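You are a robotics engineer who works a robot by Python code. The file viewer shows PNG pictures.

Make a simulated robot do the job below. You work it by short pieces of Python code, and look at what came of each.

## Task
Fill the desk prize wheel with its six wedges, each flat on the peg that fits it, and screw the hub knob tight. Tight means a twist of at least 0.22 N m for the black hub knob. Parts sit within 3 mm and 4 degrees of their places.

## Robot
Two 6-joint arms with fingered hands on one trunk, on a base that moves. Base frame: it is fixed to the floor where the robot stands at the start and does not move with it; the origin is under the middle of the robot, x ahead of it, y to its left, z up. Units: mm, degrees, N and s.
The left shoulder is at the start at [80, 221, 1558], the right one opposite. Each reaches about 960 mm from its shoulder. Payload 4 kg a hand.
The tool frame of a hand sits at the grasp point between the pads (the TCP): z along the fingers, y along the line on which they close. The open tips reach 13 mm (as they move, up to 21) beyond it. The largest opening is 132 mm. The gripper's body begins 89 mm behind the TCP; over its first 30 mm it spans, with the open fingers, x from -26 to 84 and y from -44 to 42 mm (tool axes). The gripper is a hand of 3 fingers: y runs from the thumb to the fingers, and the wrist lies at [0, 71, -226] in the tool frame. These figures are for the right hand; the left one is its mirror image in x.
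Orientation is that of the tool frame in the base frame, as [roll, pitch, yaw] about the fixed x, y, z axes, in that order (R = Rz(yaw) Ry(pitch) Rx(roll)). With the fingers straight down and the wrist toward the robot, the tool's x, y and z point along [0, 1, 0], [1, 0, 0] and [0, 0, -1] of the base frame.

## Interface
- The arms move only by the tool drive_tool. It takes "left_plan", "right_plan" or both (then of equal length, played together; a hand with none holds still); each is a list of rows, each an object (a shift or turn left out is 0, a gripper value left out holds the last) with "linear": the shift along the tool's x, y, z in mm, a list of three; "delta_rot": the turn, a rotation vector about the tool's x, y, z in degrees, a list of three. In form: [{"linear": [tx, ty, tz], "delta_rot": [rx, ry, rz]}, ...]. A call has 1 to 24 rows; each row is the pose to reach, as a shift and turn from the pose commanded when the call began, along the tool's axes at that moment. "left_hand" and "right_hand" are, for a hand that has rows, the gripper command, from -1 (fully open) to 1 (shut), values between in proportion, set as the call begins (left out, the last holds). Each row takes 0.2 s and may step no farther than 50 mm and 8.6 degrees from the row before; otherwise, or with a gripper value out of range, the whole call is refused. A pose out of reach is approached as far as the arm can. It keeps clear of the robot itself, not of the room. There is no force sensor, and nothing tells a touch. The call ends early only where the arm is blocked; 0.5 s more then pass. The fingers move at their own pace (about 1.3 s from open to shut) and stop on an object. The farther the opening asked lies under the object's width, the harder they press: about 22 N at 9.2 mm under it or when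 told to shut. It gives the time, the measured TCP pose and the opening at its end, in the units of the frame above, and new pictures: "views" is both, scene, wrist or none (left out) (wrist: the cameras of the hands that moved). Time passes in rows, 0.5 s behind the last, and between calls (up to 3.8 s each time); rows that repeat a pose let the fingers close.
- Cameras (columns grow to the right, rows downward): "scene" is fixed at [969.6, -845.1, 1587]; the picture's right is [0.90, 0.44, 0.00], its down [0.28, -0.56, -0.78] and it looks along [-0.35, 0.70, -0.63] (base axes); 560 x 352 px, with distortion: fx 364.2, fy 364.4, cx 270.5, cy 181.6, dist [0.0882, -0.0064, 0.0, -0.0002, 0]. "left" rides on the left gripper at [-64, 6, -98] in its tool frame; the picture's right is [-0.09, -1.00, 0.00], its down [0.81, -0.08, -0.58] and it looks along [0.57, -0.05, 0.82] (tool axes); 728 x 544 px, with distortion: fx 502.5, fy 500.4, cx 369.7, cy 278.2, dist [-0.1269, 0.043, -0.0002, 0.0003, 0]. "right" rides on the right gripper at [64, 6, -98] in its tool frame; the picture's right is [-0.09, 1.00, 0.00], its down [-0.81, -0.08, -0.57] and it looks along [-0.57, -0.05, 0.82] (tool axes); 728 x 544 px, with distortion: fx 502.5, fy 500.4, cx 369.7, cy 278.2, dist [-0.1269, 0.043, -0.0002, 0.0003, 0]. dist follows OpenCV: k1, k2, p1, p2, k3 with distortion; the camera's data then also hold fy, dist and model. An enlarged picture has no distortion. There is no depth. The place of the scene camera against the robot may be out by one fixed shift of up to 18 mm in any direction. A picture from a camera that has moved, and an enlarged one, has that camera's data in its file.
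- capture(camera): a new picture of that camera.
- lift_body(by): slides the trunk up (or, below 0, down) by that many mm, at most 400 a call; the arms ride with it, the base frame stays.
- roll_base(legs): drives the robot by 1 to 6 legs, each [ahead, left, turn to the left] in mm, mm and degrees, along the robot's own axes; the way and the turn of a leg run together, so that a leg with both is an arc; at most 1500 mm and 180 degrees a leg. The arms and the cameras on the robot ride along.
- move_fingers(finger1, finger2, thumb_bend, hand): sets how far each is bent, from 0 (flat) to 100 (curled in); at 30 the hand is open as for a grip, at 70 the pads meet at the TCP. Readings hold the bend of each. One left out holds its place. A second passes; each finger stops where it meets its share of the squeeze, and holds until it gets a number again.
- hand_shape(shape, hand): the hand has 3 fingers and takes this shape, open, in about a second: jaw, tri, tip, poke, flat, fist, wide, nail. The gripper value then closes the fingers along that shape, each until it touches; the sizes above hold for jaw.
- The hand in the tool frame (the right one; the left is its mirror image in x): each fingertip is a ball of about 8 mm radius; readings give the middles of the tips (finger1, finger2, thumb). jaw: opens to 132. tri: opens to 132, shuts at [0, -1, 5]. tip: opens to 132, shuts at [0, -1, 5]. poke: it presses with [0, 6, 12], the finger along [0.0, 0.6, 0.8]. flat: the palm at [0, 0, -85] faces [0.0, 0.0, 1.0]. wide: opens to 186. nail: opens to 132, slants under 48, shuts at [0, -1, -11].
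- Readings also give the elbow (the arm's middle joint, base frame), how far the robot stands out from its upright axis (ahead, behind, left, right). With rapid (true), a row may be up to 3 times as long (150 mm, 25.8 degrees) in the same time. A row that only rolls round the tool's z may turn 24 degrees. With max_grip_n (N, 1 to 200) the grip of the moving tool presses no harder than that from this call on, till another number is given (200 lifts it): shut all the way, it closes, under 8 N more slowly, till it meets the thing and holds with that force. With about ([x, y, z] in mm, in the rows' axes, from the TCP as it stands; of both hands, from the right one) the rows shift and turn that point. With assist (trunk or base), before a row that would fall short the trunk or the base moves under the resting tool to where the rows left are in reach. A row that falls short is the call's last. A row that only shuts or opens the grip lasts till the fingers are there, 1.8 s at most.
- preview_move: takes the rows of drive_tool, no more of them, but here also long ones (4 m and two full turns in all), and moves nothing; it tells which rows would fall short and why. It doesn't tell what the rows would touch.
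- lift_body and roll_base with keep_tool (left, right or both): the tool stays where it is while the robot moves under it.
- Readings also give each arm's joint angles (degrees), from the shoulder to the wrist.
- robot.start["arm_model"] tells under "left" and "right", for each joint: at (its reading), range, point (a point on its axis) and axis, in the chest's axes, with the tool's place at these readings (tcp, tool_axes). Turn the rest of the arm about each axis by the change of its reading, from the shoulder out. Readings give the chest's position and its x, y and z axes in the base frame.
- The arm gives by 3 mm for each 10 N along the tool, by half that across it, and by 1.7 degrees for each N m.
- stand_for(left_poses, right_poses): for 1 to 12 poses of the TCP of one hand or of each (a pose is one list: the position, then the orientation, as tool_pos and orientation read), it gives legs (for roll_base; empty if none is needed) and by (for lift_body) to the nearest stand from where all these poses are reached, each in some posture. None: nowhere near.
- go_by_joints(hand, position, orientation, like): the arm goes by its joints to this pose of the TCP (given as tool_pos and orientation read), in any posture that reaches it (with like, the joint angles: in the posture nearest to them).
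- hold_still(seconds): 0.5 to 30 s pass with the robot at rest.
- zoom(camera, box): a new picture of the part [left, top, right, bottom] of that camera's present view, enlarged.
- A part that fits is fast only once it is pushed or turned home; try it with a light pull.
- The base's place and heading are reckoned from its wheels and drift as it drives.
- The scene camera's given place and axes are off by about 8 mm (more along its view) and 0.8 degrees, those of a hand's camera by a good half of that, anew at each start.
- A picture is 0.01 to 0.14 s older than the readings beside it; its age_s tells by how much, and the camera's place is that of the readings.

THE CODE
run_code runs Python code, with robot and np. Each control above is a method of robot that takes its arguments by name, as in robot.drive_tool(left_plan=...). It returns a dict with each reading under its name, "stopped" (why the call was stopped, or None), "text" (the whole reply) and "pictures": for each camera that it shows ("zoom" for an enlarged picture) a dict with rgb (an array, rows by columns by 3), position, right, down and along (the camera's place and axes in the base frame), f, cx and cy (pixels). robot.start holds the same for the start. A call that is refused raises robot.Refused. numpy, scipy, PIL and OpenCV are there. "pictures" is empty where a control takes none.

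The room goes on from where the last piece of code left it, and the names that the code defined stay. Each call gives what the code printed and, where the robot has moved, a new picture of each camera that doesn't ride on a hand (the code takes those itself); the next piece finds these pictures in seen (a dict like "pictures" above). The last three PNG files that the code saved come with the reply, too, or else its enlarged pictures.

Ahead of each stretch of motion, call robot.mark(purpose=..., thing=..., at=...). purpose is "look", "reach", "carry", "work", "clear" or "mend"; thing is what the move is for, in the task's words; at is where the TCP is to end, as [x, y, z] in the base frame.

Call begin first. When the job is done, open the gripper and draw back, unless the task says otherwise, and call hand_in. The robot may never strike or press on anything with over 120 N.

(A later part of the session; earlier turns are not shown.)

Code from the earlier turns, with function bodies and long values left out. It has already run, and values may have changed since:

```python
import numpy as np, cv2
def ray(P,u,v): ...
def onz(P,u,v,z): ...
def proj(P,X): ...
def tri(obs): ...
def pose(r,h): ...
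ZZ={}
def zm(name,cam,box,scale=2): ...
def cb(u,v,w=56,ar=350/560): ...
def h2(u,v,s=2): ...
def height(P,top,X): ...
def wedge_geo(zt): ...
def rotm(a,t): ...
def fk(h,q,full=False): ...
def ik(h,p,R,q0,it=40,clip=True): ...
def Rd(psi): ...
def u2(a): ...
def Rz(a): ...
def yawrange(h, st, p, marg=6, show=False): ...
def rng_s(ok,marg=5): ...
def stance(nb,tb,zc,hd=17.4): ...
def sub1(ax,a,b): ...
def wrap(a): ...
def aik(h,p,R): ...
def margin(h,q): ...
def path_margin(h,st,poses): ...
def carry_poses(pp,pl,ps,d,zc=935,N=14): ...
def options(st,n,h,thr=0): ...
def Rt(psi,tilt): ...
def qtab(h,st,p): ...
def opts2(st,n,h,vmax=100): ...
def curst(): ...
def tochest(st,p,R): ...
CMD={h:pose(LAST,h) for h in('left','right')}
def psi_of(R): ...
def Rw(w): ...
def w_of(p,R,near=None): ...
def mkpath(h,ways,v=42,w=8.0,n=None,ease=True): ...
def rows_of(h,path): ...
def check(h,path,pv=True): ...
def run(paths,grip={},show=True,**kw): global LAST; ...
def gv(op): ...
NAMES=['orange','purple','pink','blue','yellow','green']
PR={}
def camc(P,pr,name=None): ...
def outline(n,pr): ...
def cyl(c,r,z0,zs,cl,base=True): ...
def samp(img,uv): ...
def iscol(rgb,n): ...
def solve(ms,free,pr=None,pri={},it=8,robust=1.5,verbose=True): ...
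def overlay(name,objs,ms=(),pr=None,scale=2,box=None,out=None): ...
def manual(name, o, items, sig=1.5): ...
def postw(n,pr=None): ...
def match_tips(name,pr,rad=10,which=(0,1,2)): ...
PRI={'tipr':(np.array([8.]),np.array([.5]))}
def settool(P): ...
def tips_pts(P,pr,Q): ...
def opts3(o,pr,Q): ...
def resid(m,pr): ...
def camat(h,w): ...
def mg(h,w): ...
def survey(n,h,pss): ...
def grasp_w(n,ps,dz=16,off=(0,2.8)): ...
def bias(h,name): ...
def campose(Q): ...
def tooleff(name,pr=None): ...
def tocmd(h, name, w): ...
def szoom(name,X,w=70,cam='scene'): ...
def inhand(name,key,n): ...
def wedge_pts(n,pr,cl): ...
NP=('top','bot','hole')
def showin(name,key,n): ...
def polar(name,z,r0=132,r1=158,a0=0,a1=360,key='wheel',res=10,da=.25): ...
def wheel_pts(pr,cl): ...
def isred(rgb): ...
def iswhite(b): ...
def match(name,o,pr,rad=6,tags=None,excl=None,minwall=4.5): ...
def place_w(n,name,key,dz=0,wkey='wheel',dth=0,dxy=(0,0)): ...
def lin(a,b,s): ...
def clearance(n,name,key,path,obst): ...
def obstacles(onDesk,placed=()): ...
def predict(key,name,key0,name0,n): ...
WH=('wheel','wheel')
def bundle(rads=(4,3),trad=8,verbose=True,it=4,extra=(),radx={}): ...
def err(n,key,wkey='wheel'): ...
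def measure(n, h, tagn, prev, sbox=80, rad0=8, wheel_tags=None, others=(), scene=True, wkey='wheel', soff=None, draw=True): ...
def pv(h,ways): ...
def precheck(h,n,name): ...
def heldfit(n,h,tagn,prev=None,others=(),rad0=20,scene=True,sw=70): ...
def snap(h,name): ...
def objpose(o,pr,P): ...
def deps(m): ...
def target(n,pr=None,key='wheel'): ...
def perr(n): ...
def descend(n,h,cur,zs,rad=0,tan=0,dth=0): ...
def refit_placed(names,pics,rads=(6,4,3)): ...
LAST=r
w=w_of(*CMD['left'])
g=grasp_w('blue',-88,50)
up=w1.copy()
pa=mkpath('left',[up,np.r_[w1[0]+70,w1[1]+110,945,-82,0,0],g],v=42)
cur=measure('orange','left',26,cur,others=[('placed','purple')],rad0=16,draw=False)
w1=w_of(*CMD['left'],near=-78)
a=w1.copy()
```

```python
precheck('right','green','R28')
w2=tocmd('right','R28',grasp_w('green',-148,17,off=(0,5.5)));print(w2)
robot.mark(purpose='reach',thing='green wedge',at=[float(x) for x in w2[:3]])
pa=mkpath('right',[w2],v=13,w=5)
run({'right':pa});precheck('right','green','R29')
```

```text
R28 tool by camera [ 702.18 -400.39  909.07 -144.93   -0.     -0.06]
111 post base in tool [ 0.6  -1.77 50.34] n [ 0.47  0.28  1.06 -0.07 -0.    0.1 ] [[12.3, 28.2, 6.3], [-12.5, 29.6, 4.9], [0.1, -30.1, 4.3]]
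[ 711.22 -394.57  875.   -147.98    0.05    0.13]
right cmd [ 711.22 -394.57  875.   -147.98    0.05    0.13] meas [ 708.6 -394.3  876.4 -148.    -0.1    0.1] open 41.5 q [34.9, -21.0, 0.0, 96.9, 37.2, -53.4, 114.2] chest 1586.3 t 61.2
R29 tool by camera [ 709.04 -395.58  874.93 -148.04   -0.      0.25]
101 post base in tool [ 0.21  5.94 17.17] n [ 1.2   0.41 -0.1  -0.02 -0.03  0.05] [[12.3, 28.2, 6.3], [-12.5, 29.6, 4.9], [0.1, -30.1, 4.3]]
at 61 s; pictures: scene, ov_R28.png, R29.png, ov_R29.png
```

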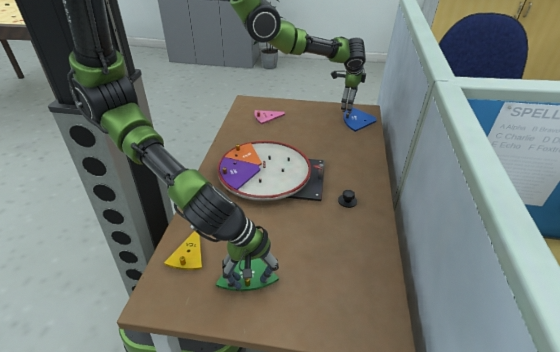

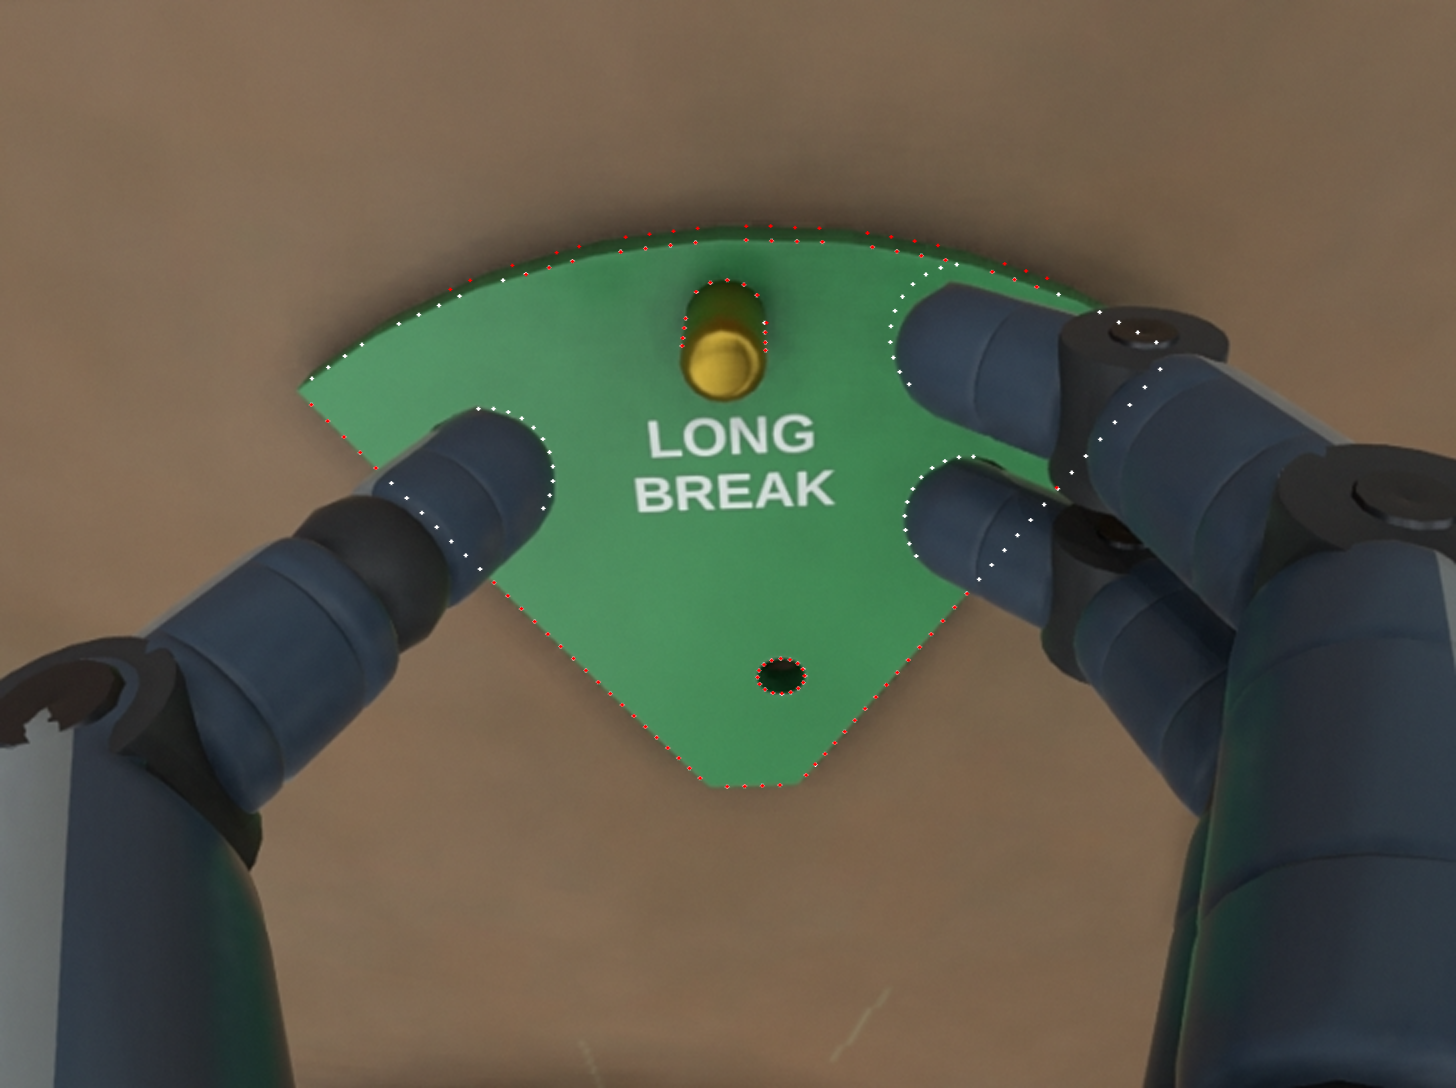

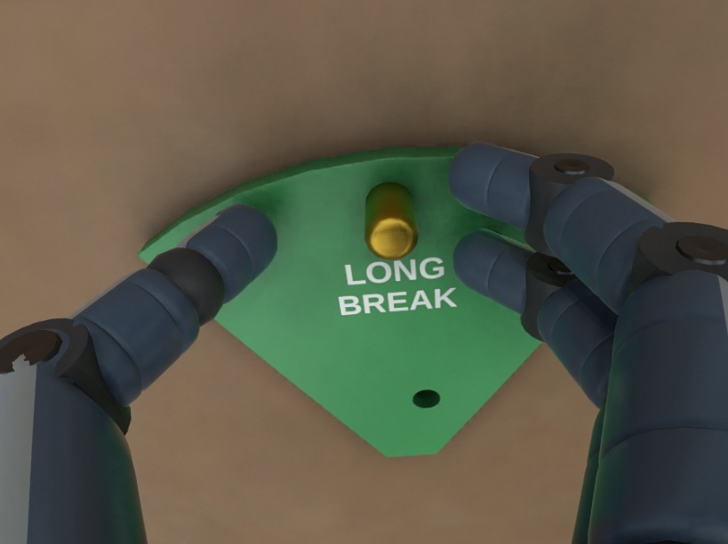

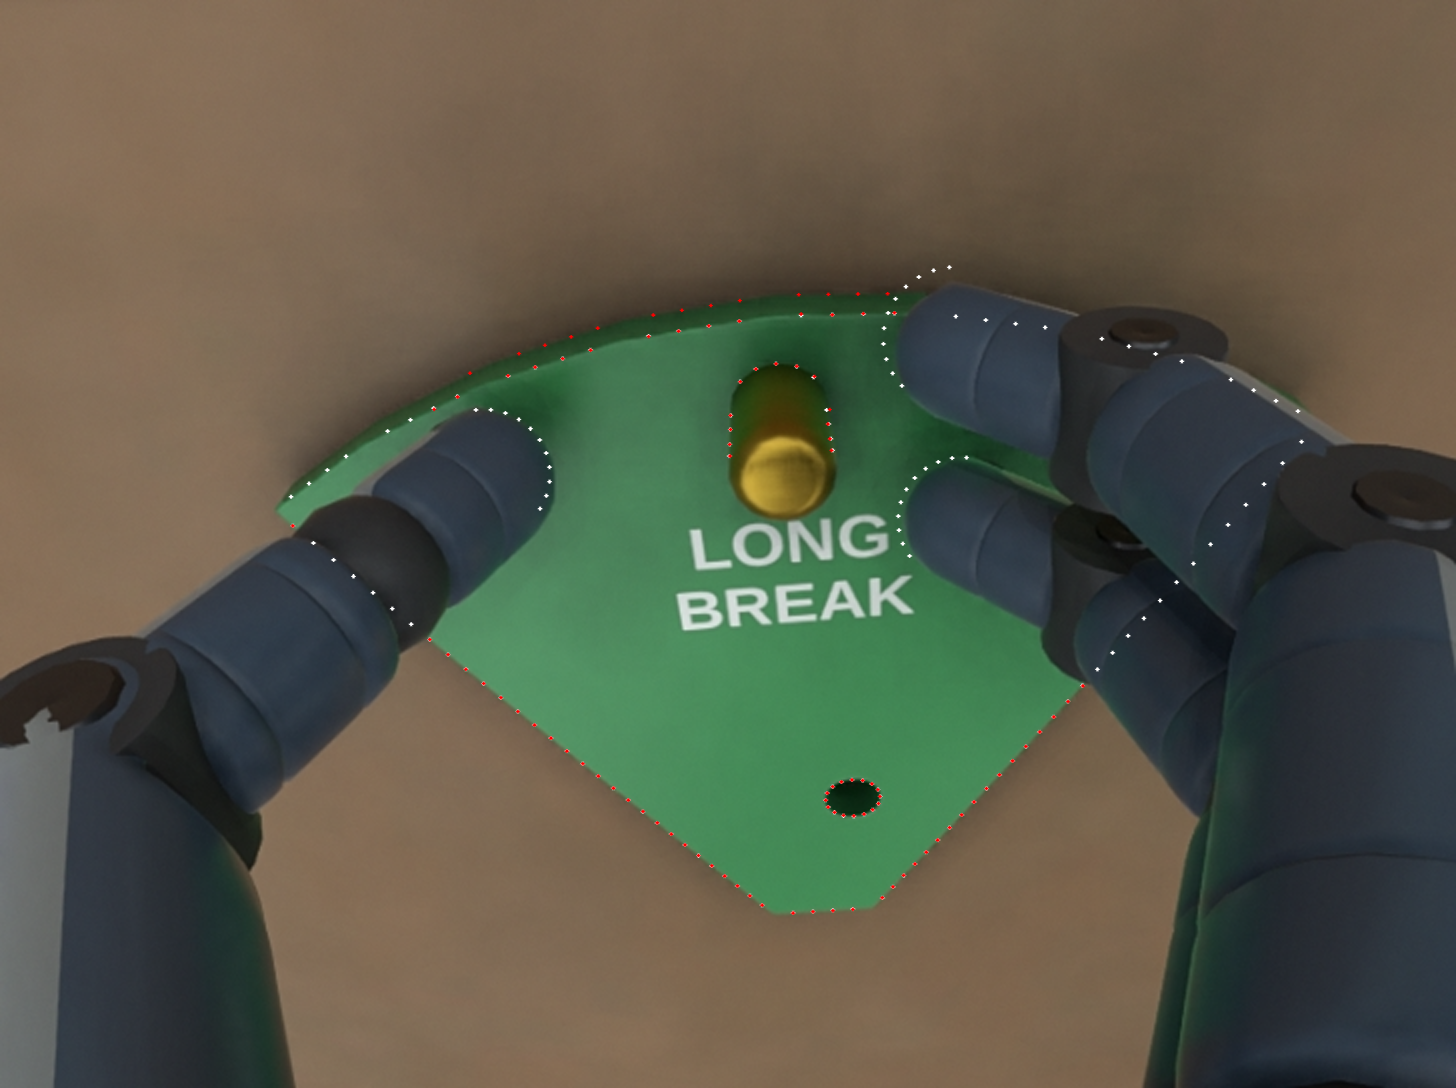

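```python
w=w_of(*CMD['right'],near=-148)
run({'right':[w]},grip={'right':1});print(LAST['right_fingertips'],LAST['right_bend'])
def heldfit(n,h,tagn,prev=None,others=(),rad0=20,scene=True,sw=70,lifted=False):
    name=('R' if h=='right' else 'L')+str(tagn);key='f'+str(tagn);sn='s'+str(tagn);snap(h,name)
    if prev is None:
        d=PR['d_'+n];PR[key]=np.r_[d[:2],PR['zd'],0,0,d[2]];p,R=tooleff(name)
        PR[key][:3]+=(p+R@[0,9,13.5]-postw(n))
    else: predict(key,name,prev[1],prev[0],n)
    o=('free',n,key);L=[(name,o,NP)]+[(name,x,None) for x in others]
    if scene: szoom(sn,PR[key][:3]+np.r_[75*u2(PR[key][5]),0],sw);L.append((sn,o,NP))
    for rad in(rad0,rad0,8,4,3):
        ms=[match(a,b,PR,rad if a==name else min(rad,14),c) for a,b,c in L]
        for m in ms:m['sig']*=max(rad/3,1)
        solve(ms,[key,'n_'+name],pri=PRI,verbose=False)
    print([(m['name'],m['o'][0],len(m['uv']),round(float(np.median(np.abs(resid(m,PR)))*m['sig']),2) if len(m['uv']) else None) for m in ms],'n',PR['n_'+name],PR[key])
    showin(name,key,n);overlay(name,[o],ms);return name,key
if LAST['right_bend'][0]>70 and LAST['right_bend'][1]>70:
    c,th=target('green');pl=c+np.r_[PR['geo'][4]*u2(th),15]
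    robot.mark(purpose='carry',thing='green wedge',at=[float(x) for x in pl])
    a=w.copy();a[2]+=20;b=w+[14,18,42,10,0,0]
    run({'right':mkpath('right',[a,b],v=13)});print(LAST['right_fingertips'],LAST['right_bend'])
cur=heldfit('green','right',30,rad0=25,sw=90)
```

```text
right cmd [ 711.22 -394.57  875.   -147.98    0.05    0.13] meas [ 708.7 -394.5  876.  -148.    -0.1    0. ] open 0.1 q [35.0, -20.9, 0.0, 96.8, 37.2, -53.5, 114.1] chest 1586.3 t 63.3
[[11.9, 1.9, 2.9], [-11.6, 9.9, 5.0], [0.3, -3.7, 0.9]] [73.0, 69.0, 73.0]
R30 tool by camera [ 709.13 -395.87  874.52 -148.04   -0.02    0.16]
[('R30', 'free', 87, 0.05), ('s30', 'free', 83, 0.12)] n [ 0.99  0.3   0.44 -0.14  0.07  0.06] [ 632.29 -293.21  857.96    1.51   -0.79  -56.99]
R30 post base in tool [ 0.16  7.46 14.78] hole [-77.29  15.88  16.03] normal [-0.75  1.62] axis -1.05
at 63 s; pictures: scene, R30.png, s30.png, ov_R30.png
```

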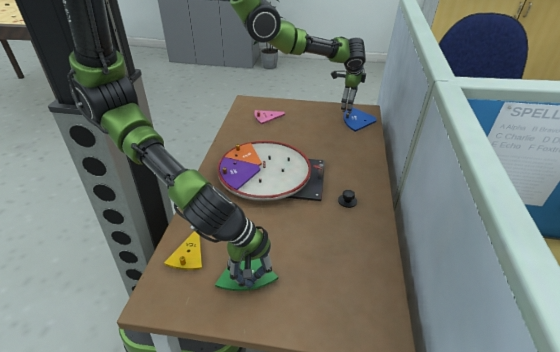

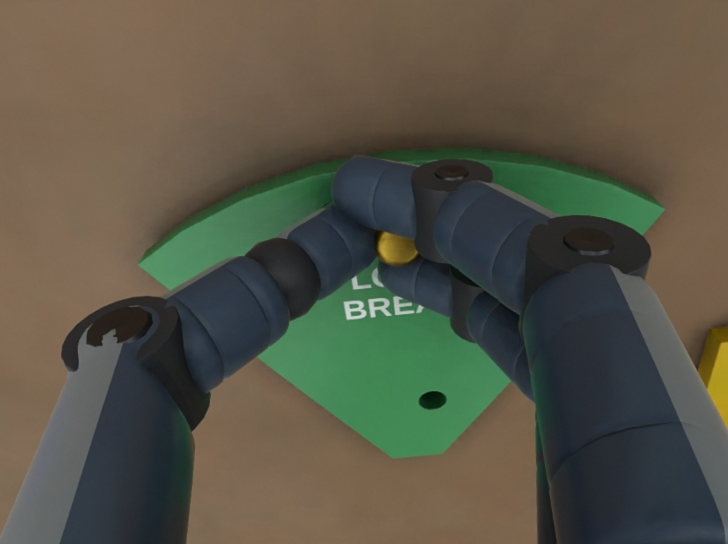

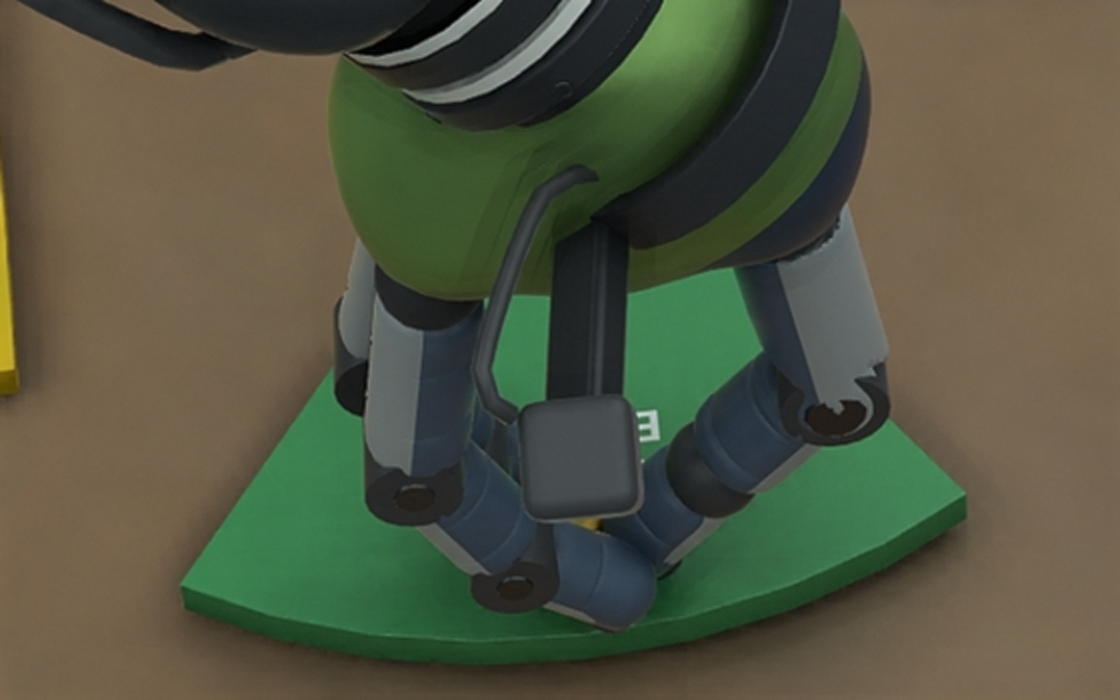

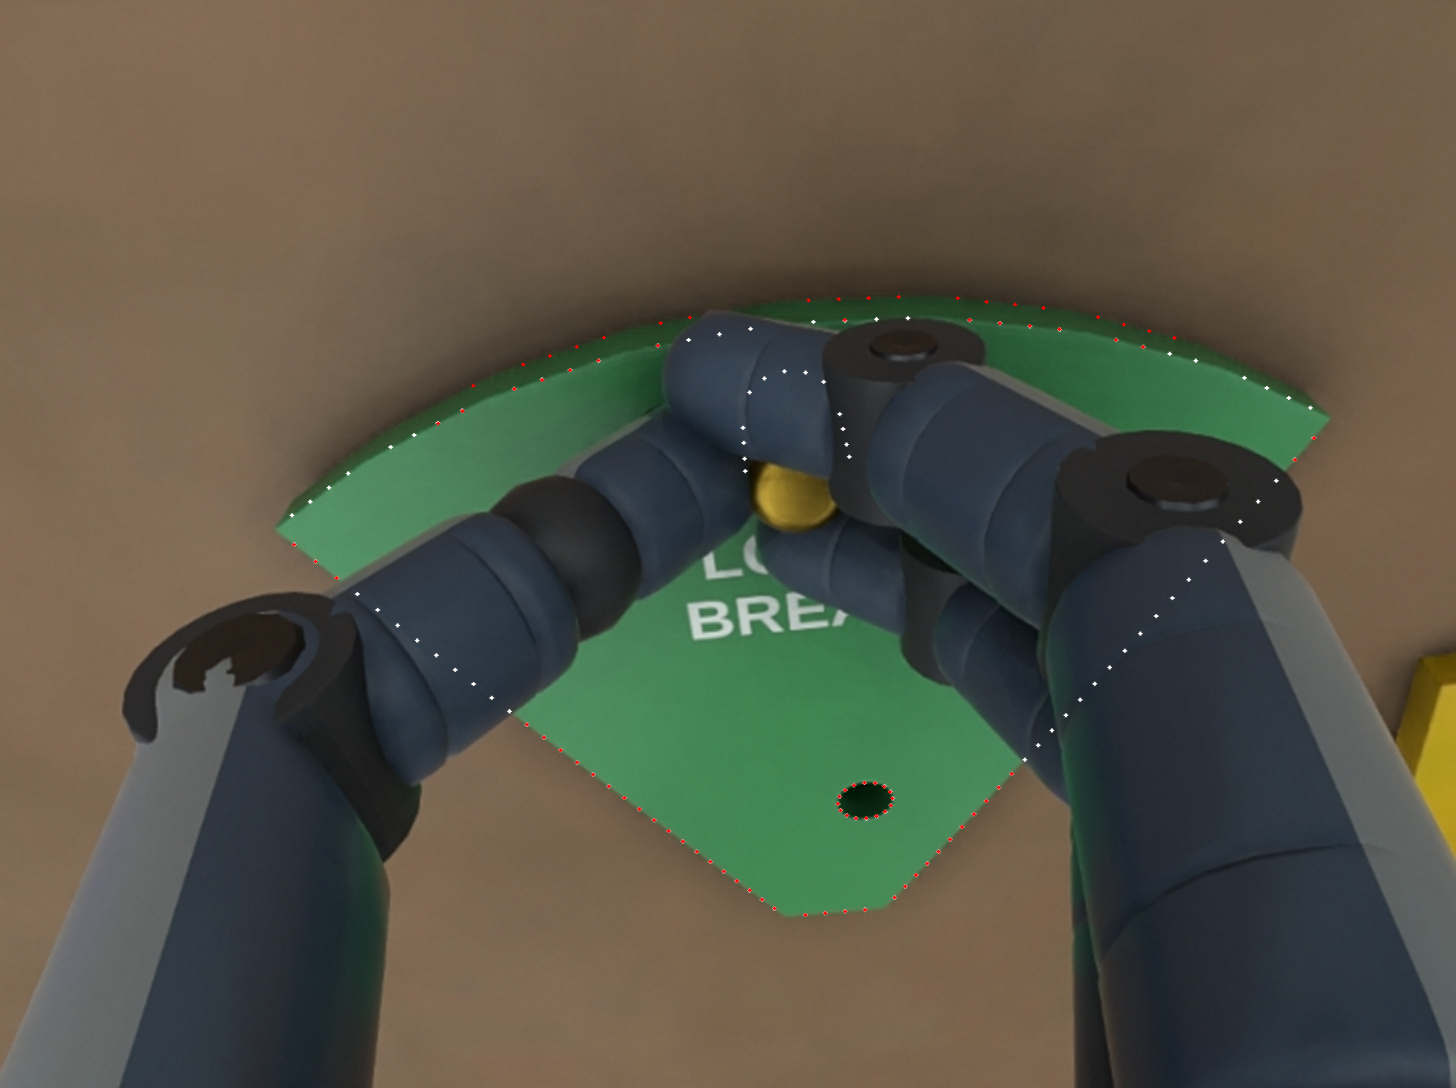

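```python
c,th=target('green');pl=c+np.r_[PR['geo'][4]*u2(th),15]
robot.mark(purpose='carry',thing='green wedge',at=[float(x) for x in pl])
a=w.copy();a[2]+=20;b=w+[12,14,40,9,0,0]
run({'right':mkpath('right',[a,b],v=13)});print(LAST['right_fingertips'],LAST['right_bend'])
cur=heldfit('green','right',31,cur,rad0=25,sw=90,others=[('desk','yellow')])
wh=place_w('green',*cur,19);print(wh,mg('right',wh))
```

```text
right cmd [ 723.22 -380.57  915.   -138.98    0.05    0.13] meas [ 721.3 -380.8  916.3 -139.    -0.1    0. ] open 0.0 q [32.5, -20.3, 0.0, 103.4, 36.5, -63.1, 113.3] chest 1586.3 t 64.8
[[12.5, 1.0, 2.8], [-11.2, 8.5, 3.9], [-0.2, -2.3, 1.4]] [73.0, 70.0, 74.0]
R31 tool by camera [ 720.92 -381.19  915.86 -139.08   -0.03    0.04]
[('R31', 'free', 111, 0.09), ('R31', 'desk', 26, 0.06), ('s31', 'free', 92, 0.13)] n [ 1.14 -0.03  0.37  0.05  0.02  0.11] [ 631.2  -296.74  879.69   -0.23  -10.    -48.5 ]
R31 post base in tool [ 2.83  9.96 13.75] hole [-73.53  17.84  27.12] normal [-9.88 -0.01] axis -0.66
[505.84 114.71 921.11  13.57   0.01  -9.93] (18.5, array([-58.,  35.,  33.,  31., -97.,  62.]))
at 65 s; pictures: scene, R31.png, s31.png, ov_R31.png
```

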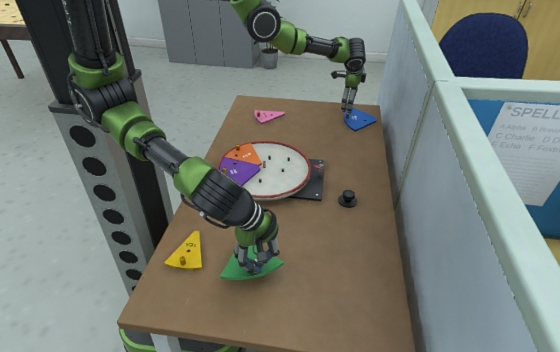

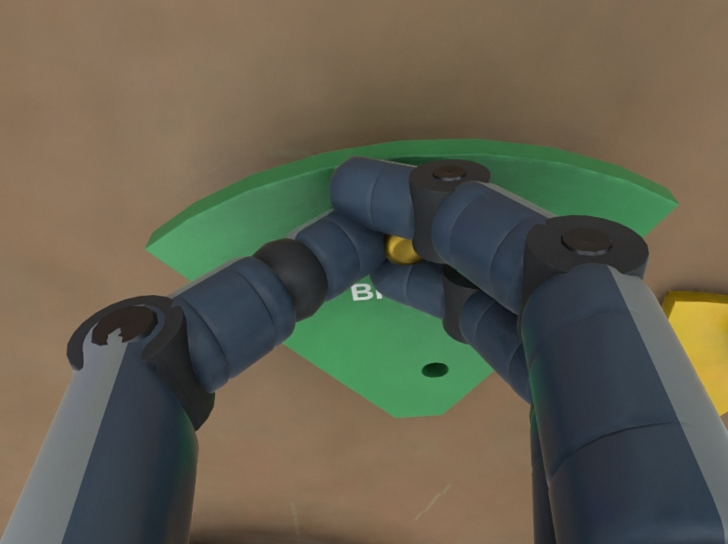

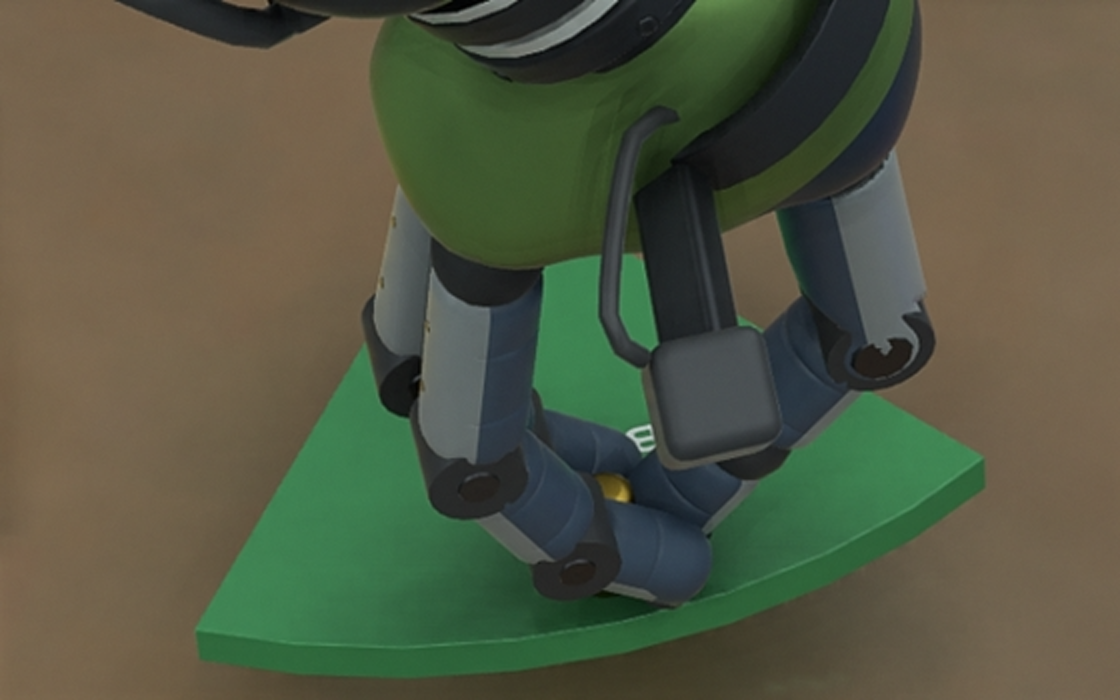

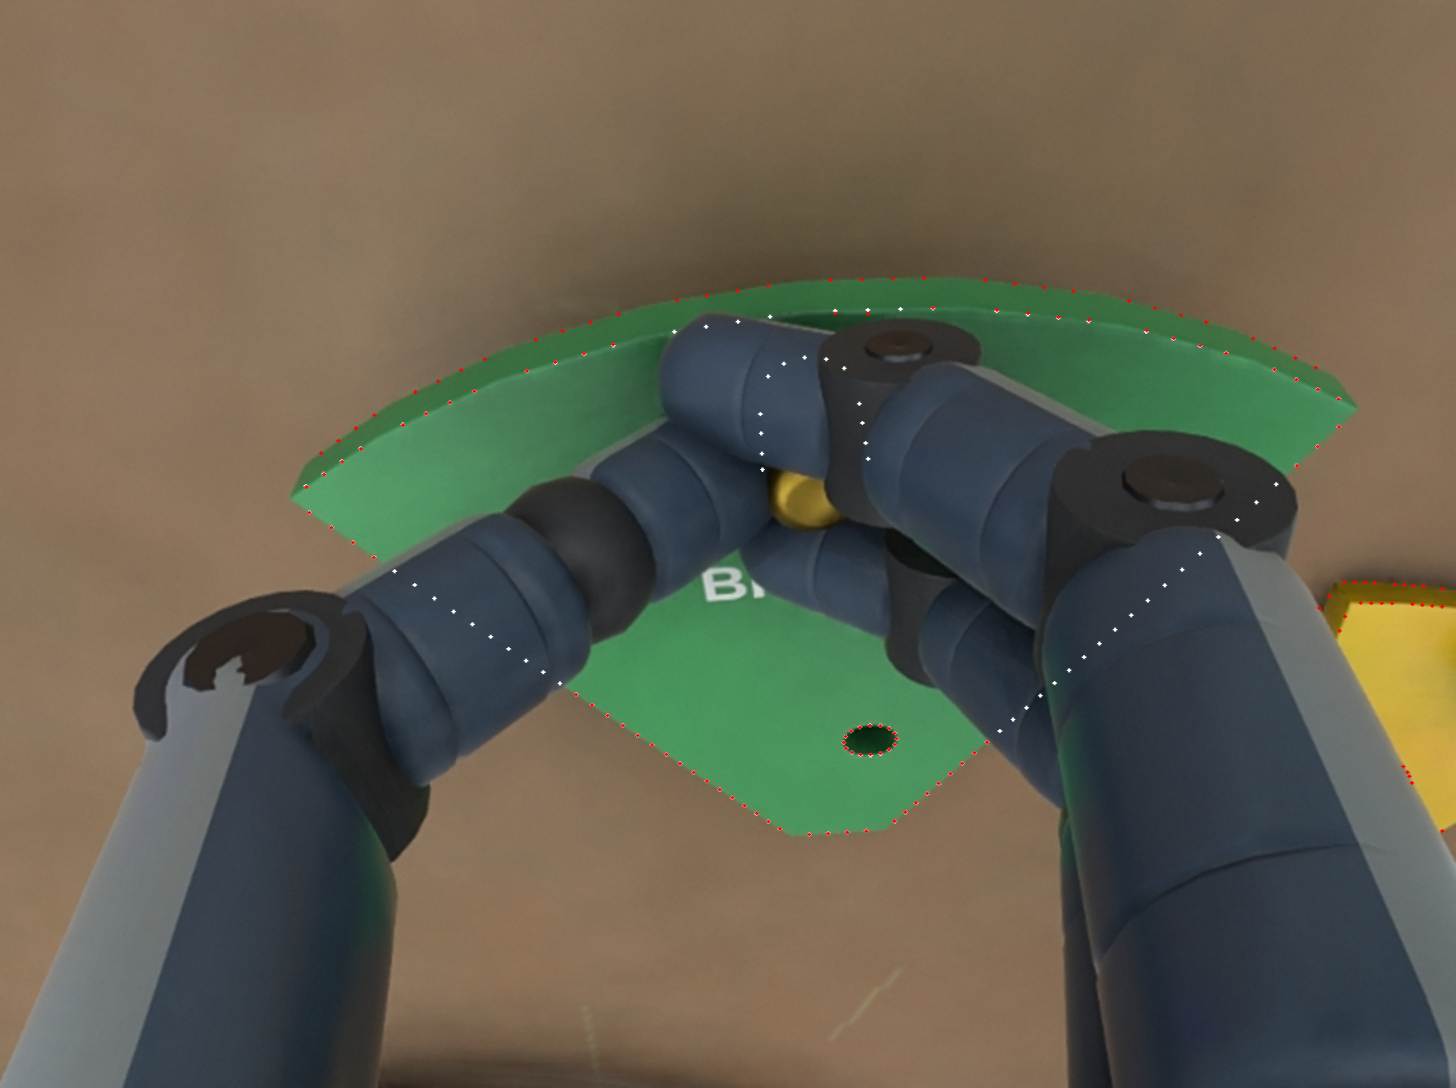

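```python
wh=place_w('green',*cur,30);wh[:3]+=[1,0,0]
p0=w_of(*CMD['right'],near=-139);a=lin(p0,wh,.3);a[0]+=55;a[2]=945;a[5]=-10;b=lin(p0,wh,.8);b[0]+=25;b[2]=950;b[3]=lin(p0[3],wh[3],.85);b[5]=-11
pa=mkpath('right',[a,b,wh],v=34,w=7.5);check('right',pa)
clearance('green',*cur,pa,obstacles(['pink','blue','yellow'],['purple','orange']))
```

```text
right 23 rows; margins [44, 44, 40, 36, 33, 29, 27, 25, 23, 21, 19, 17, 15, 13, 12, 10, 9, 8, 7, 8, 10, 13, 15]
 q end [-58.01  33.6   38.55  31.03 -99.49  63.49]
every row is in reach
right fingertips at the last pose, as now bent (base frame): [[503.0, 126.0, 929.0], [516.0, 104.0, 932.0], [503.0, 114.0, 933.0]]
['desk 29', 'desk 39', 'desk 48', 'desk 57', 'desk 64', 'desk 70', 'desk 72', 'desk 73', 'desk 74', 'desk 74', 'wheel 38', 'wheel 38', 'wheel 39', 'wheel 39', 'pegpink 34', 'pegpink 35', 'stud 24', 'stud 24', 'stud 24', 'stud 21', 'stud 16', 'stud 9', 'peggreen 16']
at 65 s; pictures: scene
```

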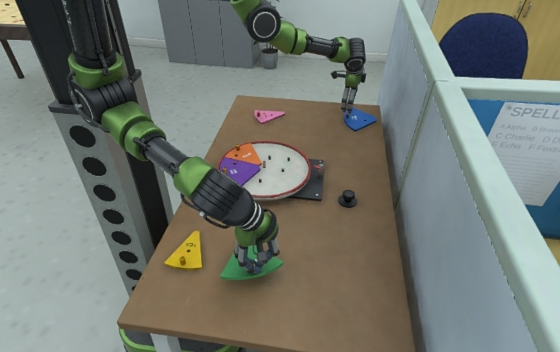

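```python
wh[2]+=4;b=lin(p0,wh,.9);b[0]+=10;b[2]=951;b[3]=lin(p0[3],wh[3],.93);b[5]=-11
pa=mkpath('right',[a,b,wh],v=34,w=7.5);check('right',pa,False)
clearance('green',*cur,pa,obstacles(['pink','blue','yellow'],['purple','orange']))
run({'right':pa});print(LAST['right_fingertips'])
def measure(n,h,tagn,prev,sbox=80,rad0=8,wheel_tags=None,others=(),scene=True,wkey='wheel',draw=1):
    name=('R' if h=='right' else 'L')+str(tagn);key='f'+str(tagn);sn='s'+str(tagn)
    snap(h,name);predict(key,name,prev[1],prev[0],n);o=('free',n,key)
    for rad in(rad0,rad0,6,4):
        m=match(name,o,PR,rad,NP);m['sig']*=max(rad/3,1);solve([m],[key],pri={key:(PR[key].copy(),np.r_[[8]*3,[5]*3])},verbose=False)
    t,R=inhand(name,key,n)
    L=[(name,('wheel',wkey),wheel_tags)]+[(name,x,('top','post')) for x in others]
    for rad in(10,5):
        ms=[match(a,b,PR,rad,c) for a,b,c in L]
        for m in ms:m['sig']*=rad/3
        k0=PR['n_'+name].copy();pt=tooleff(name);solve(ms,['n_'+name],pri=PRI,verbose=False)
    p,Rt_=tooleff(name);PR['_k']=PR[key].copy();PR['n__']=np.zeros(6);ZZ['_']=ZZ[name];predict(key,name,'_k','_',n)
    L.append((name,o,NP))
    if scene:
        c,th=target(n);szoom(sn,c+np.r_[60*u2(th),10],sbox);L+=[(sn,o,NP)]
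    for rad in(6,4,3):
        ms=[match(a,b,PR,rad,c) for a,b,c in L]
        for m in ms:m['sig']*=rad/3
        solve(ms,[key,'n_'+name],pri=PRI,verbose=False)
    print([(m['name'],m['o'][0],len(m['uv']),round(float(np.median(np.abs(resid(m,PR)))*m['sig']),2) if len(m['uv']) else None) for m in ms],'n',PR['n_'+name])
    showin(name,key,n);err(n,key,wkey)
    if draw: overlay(name,[o,('wheel',wkey)]+list(others),ms)
    if draw>1 and scene:overlay(sn,[o,('wheel',wkey)],ms)
    return name,key
cur=measure('green','right',32,cur,others=[('placed','purple'),('placed','orange')],rad0=20)
```

```text
right 22 rows; margins [44, 44, 40, 36, 32, 29, 26, 24, 22, 20, 18, 16, 14, 13, 11, 10, 9, 8, 8, 8, 11, 14]
 q end [ -58.01   33.07   40.21   31.13 -100.46   64.08]
['desk 29', 'desk 39', 'desk 49', 'desk 58', 'desk 65', 'desk 70', 'desk 73', 'desk 73', 'desk 74', 'wheel 38', 'wheel 38', 'wheel 39', 'wheel 39', 'pegpink 35', 'pegpink 35', 'stud 24', 'stud 25', 'stud 25', 'stud 25', 'stud 25', 'stud 16', 'peggreen 20']
right cmd [506.84 114.71 936.11  13.57   0.01  -9.93] meas [502.8  115.2  936.9   13.69   0.1   -9.7 ] open 0.0 q [-58.5, 31.8, 0.0, 42.9, 31.4, -101.4, 65.0] chest 1585.5 t 69.8
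[[12.5, 1.0, 2.8], [-12.4, 7.2, 4.1], [-0.2, -2.3, 1.4]]
R32 tool by camera [503.38 114.62 937.19  13.74   0.1   -9.84]
[('R32', 'wheel', 85, 0.19), ('R32', 'placed', 49, 0.13), ('R32', 'placed', 25, 0.21), ('R32', 'free', 103, 0.13), ('s32', 'free', 112, 0.13)] n [ 1.78 -1.13  0.71  0.02  0.02 -0.02]
R32 post base in tool [ 3.06 10.85 13.5 ] hole [-73.48  16.49  26.97] normal [-10.09  -2.44] axis 1.02
green hole err (radial,tang,z) [ 0.84  1.66 33.74] yaw -1.47 tilt [-2.33 -0.38] | tip [ 0.78  2.5  33.63] c1 [-0.92 -0.01 36.94] mid [ 0.99 -0.65 34.05] c9 [ 2.92 -0.19 30.88]
at 70 s; pictures: scene, R32.png, s32.png, ov_R32.png
```

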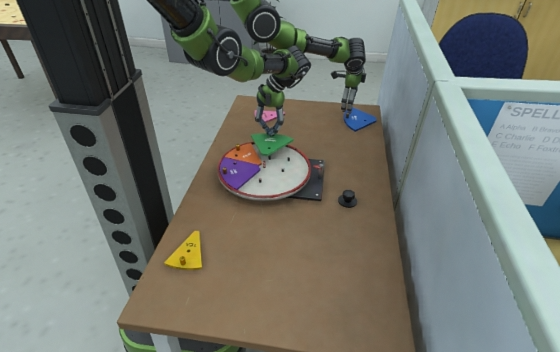

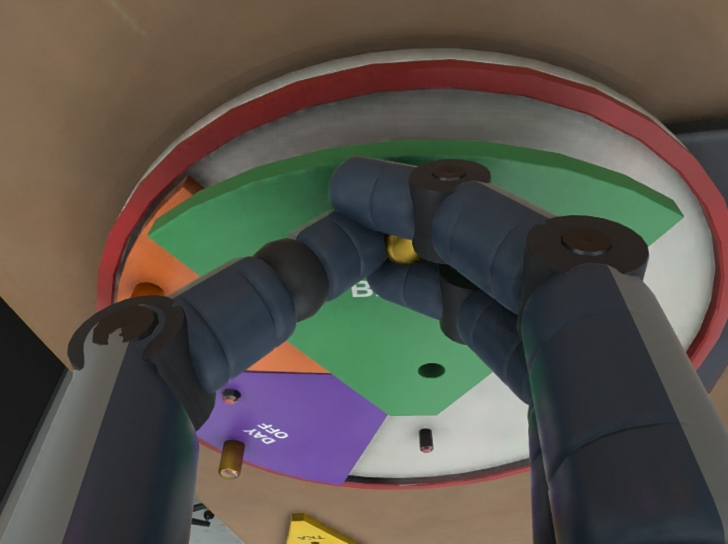

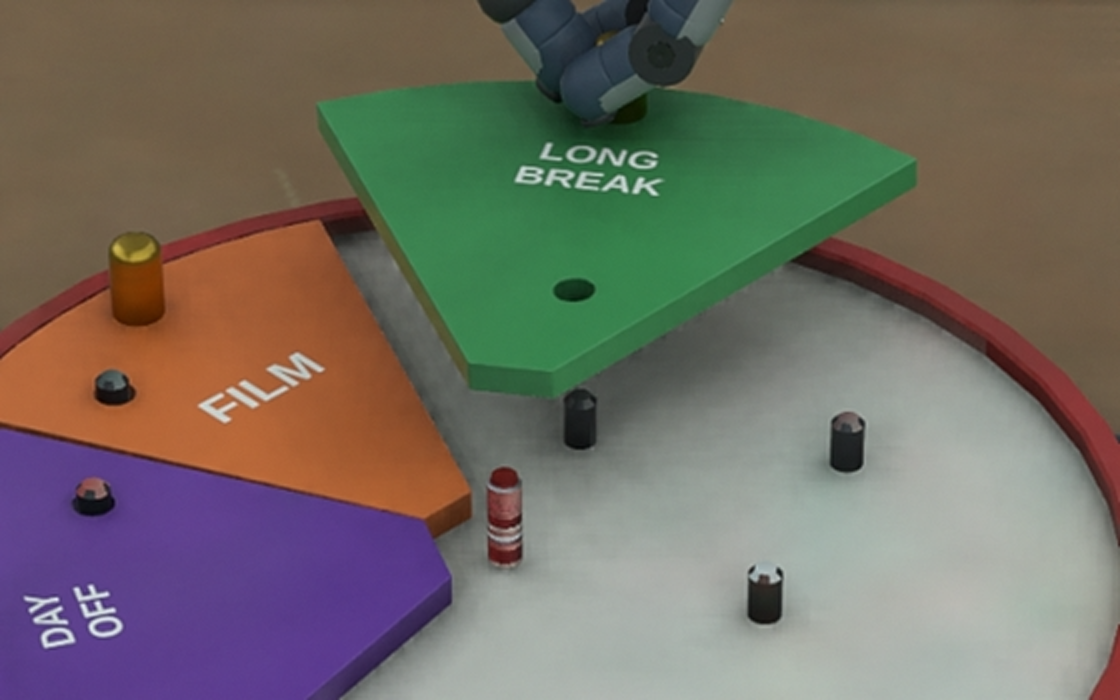

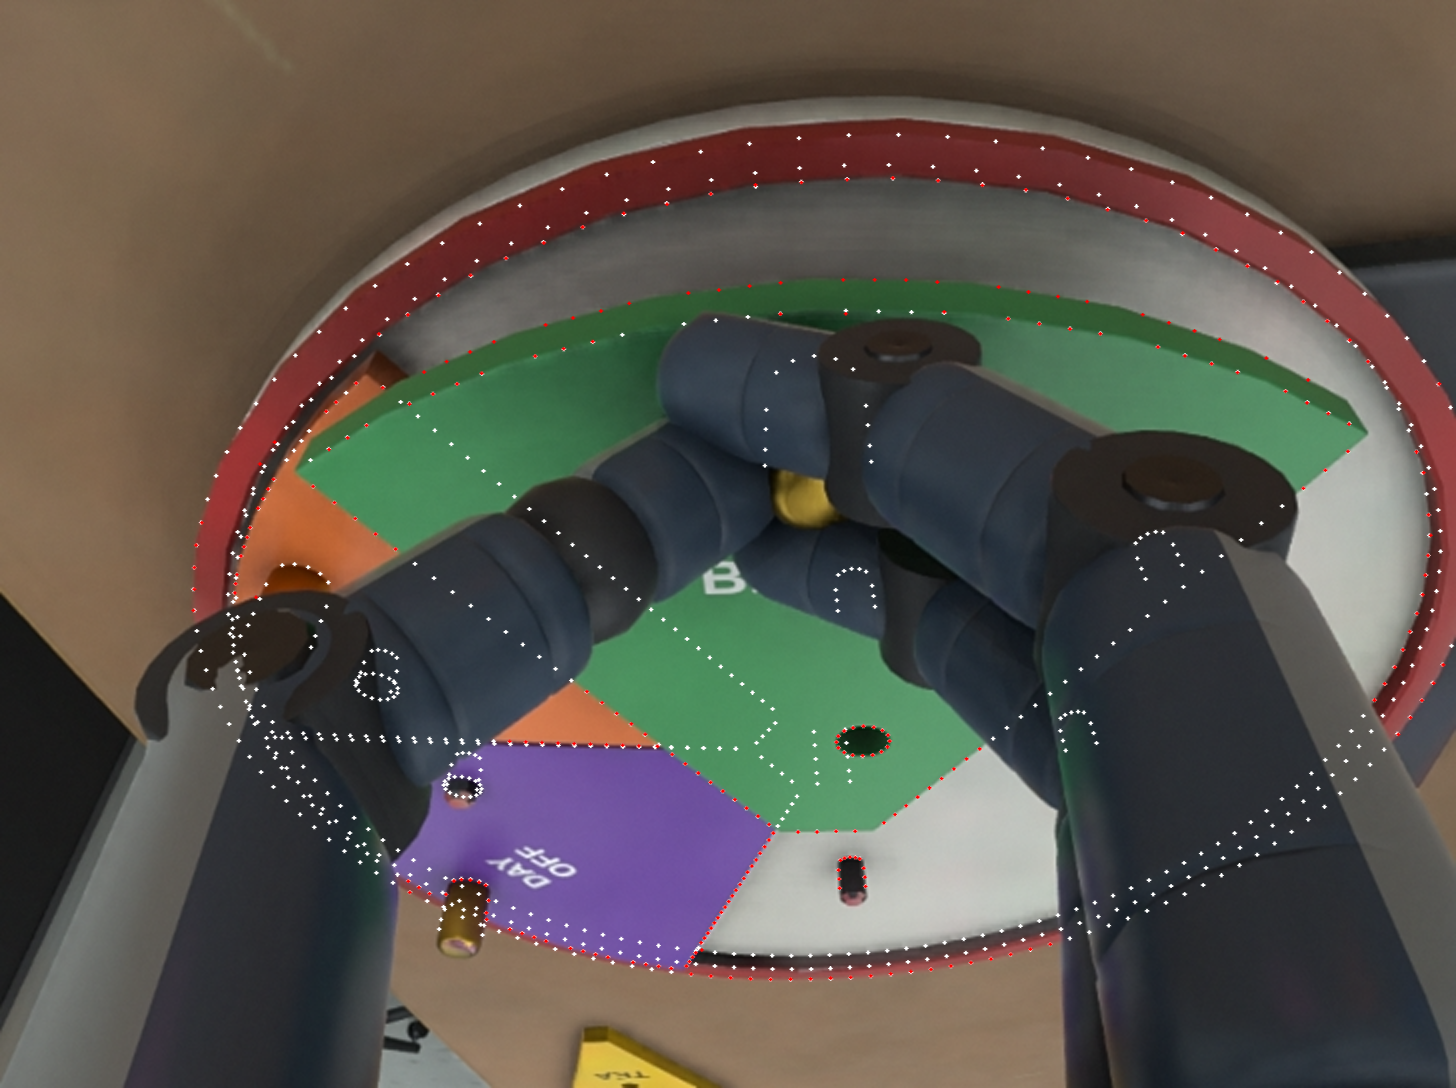

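```python
def corners(n,key=None):
    if key: t,R=objpose(('free',n,key),PR,None)
    else: t,R=objpose(('placed',n),PR,None)
    V=outline(n,PR);return (np.c_[V,np.full(len(V),-PR['geo'][3] if key else 0)]@R.T+t)[:,:2]
def gaps(n,key=None):
    i=NAMES.index(n);C=corners(n,key);out=[]
    def d(p,a,b): t=(b-a)/np.linalg.norm(b-a);return t[0]*(p[1]-a[1])-t[1]*(p[0]-a[0])
    m=NAMES[(i+1)%6]
    if 'p_'+m in PR: D=corners(m);out.append('to %s tip %.2f out %.2f'%(m,-d(C[10],D[0],D[1]),-d(C[9],D[0],D[1])))
    m=NAMES[i-1]
    if 'p_'+m in PR: D=corners(m);out.append('to %s tip %.2f out %.2f'%(m,d(C[0],D[10],D[9]),d(C[1],D[10],D[9])))
    print(n,'gaps',out,'rim',(140.9-np.linalg.norm(C[[1,5,9]]-PR['wheel'][:2],axis=1)).round(2))
descend('green','right',cur,[30,24,19,16],dth=-.5)
cur=measure('green','right',33,cur,others=[('placed','purple'),('placed','orange')],draw=0);gaps('green',cur[1])
```

```text
shift [  1.17  -0.77 -17.53   1.17   2.35  -0.34]
right cmd [508.01 113.94 918.58  14.74   2.36 -10.27] meas [506.4  113.8  919.1   14.77   2.47 -10.3 ] open 0.0 q [-57.7, 36.5, 0.0, 30.7, 31.9, -97.4, 60.1] chest 1585.5 t 71.8
R33 tool by camera [505.36 113.11 918.1   14.67   2.46 -10.25]
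[('R33', 'wheel', 71, 0.24), ('R33', 'placed', 54, 0.15), ('R33', 'placed', 28, 0.1), ('R33', 'free', 95, 0.12), ('s33', 'free', 112, 0.13)] n [ 0.87  0.74 -0.35  0.02  0.   -0.03]
R33 post base in tool [ 3.03 10.92 13.61] hole [-73.53  16.51  27.02] normal [-10.06  -2.66] axis 1.06
green hole err (radial,tang,z) [-1.53  0.72 16.54] yaw -0.79 tilt [-0.2   0.11] | tip [-1.57  1.17 16.62] c1 [-2.47 -0.22 16.65] mid [-1.45 -0.52 16.34] c9 [-0.42 -0.24 16.12]
green gaps ['to orange tip 0.84 out -0.25'] rim [2.88 2.38 1.43]
at 72 s; pictures: scene, R33.png, s33.png
```

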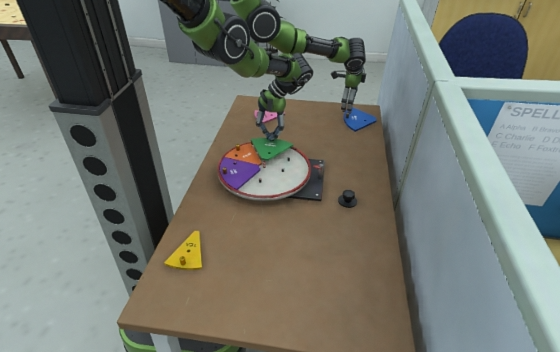

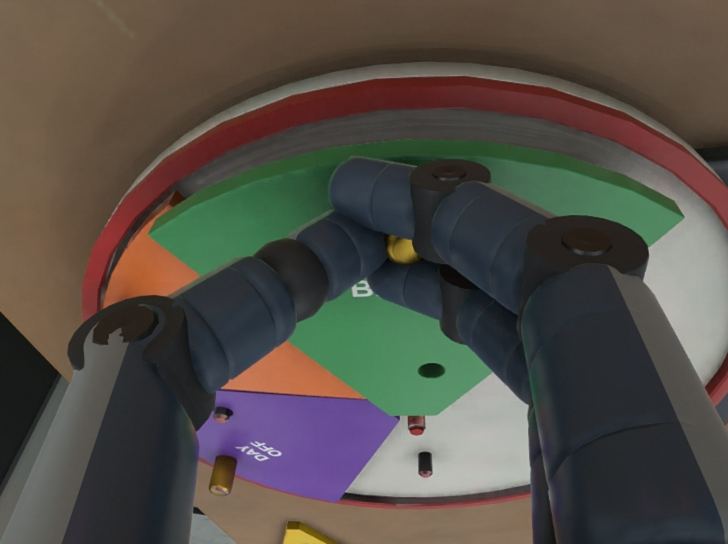

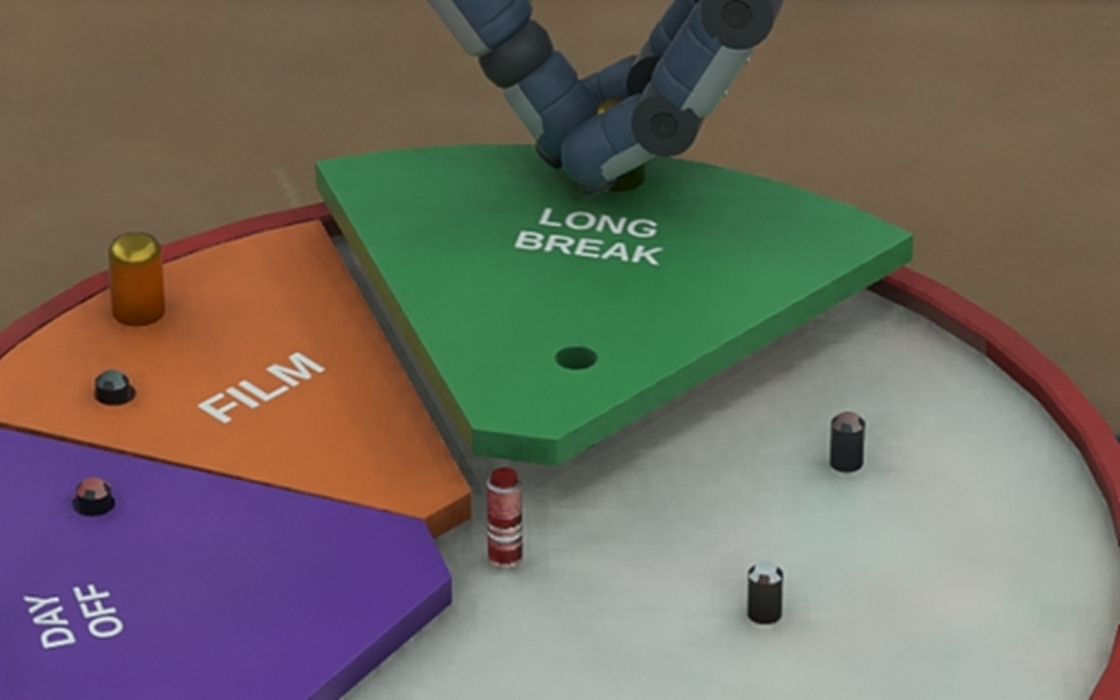

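```python
descend('green','right',cur,[15,12.3,9.5],rad=-.1,tan=-.2,dth=-.6)
cur=measure('green','right',34,cur,others=[('placed','purple'),('placed','orange')],draw=0);gaps('green',cur[1])
```

```text
shift [ 0.36  1.49 -6.83  0.21  0.2   0.12]
right cmd [508.37 115.43 911.74  14.95   2.56 -10.16] meas [506.2  116.3  914.6   14.67   2.47 -10.3 ] open 0.0 q [-57.7, 39.6, 0.0, 23.6, 31.6, -94.0, 58.0] chest 1585.5 t 73.0
R34 tool by camera [506.48 115.05 912.42  14.62   2.64 -10.17]
[('R34', 'wheel', 73, 0.16), ('R34', 'placed', 57, 0.13), ('R34', 'placed', 27, 0.11), ('R34', 'free', 84, 0.11), ('s34', 'free', 111, 0.1)] n [ 0.57 -0.19 -0.16 -0.04  0.15  0.1 ]
R34 post base in tool [ 3.07 10.99 13.55] hole [-73.53  16.11  26.87] normal [-9.99 -2.92] axis 1.42
green hole err (radial,tang,z) [ 0.5  -0.45 10.3 ] yaw -1.18 tilt [-0.48  0.17] | tip [ 0.45  0.23 10.42] c1 [-0.91 -1.86 10.66] mid [ 0.62 -2.32  9.97] c9 [ 2.17 -1.89  9.41]
green gaps ['to orange tip 2.79 out 2.53'] rim [0.68 0.3  0.12]
at 73 s; pictures: scene, R34.png, s34.png
```

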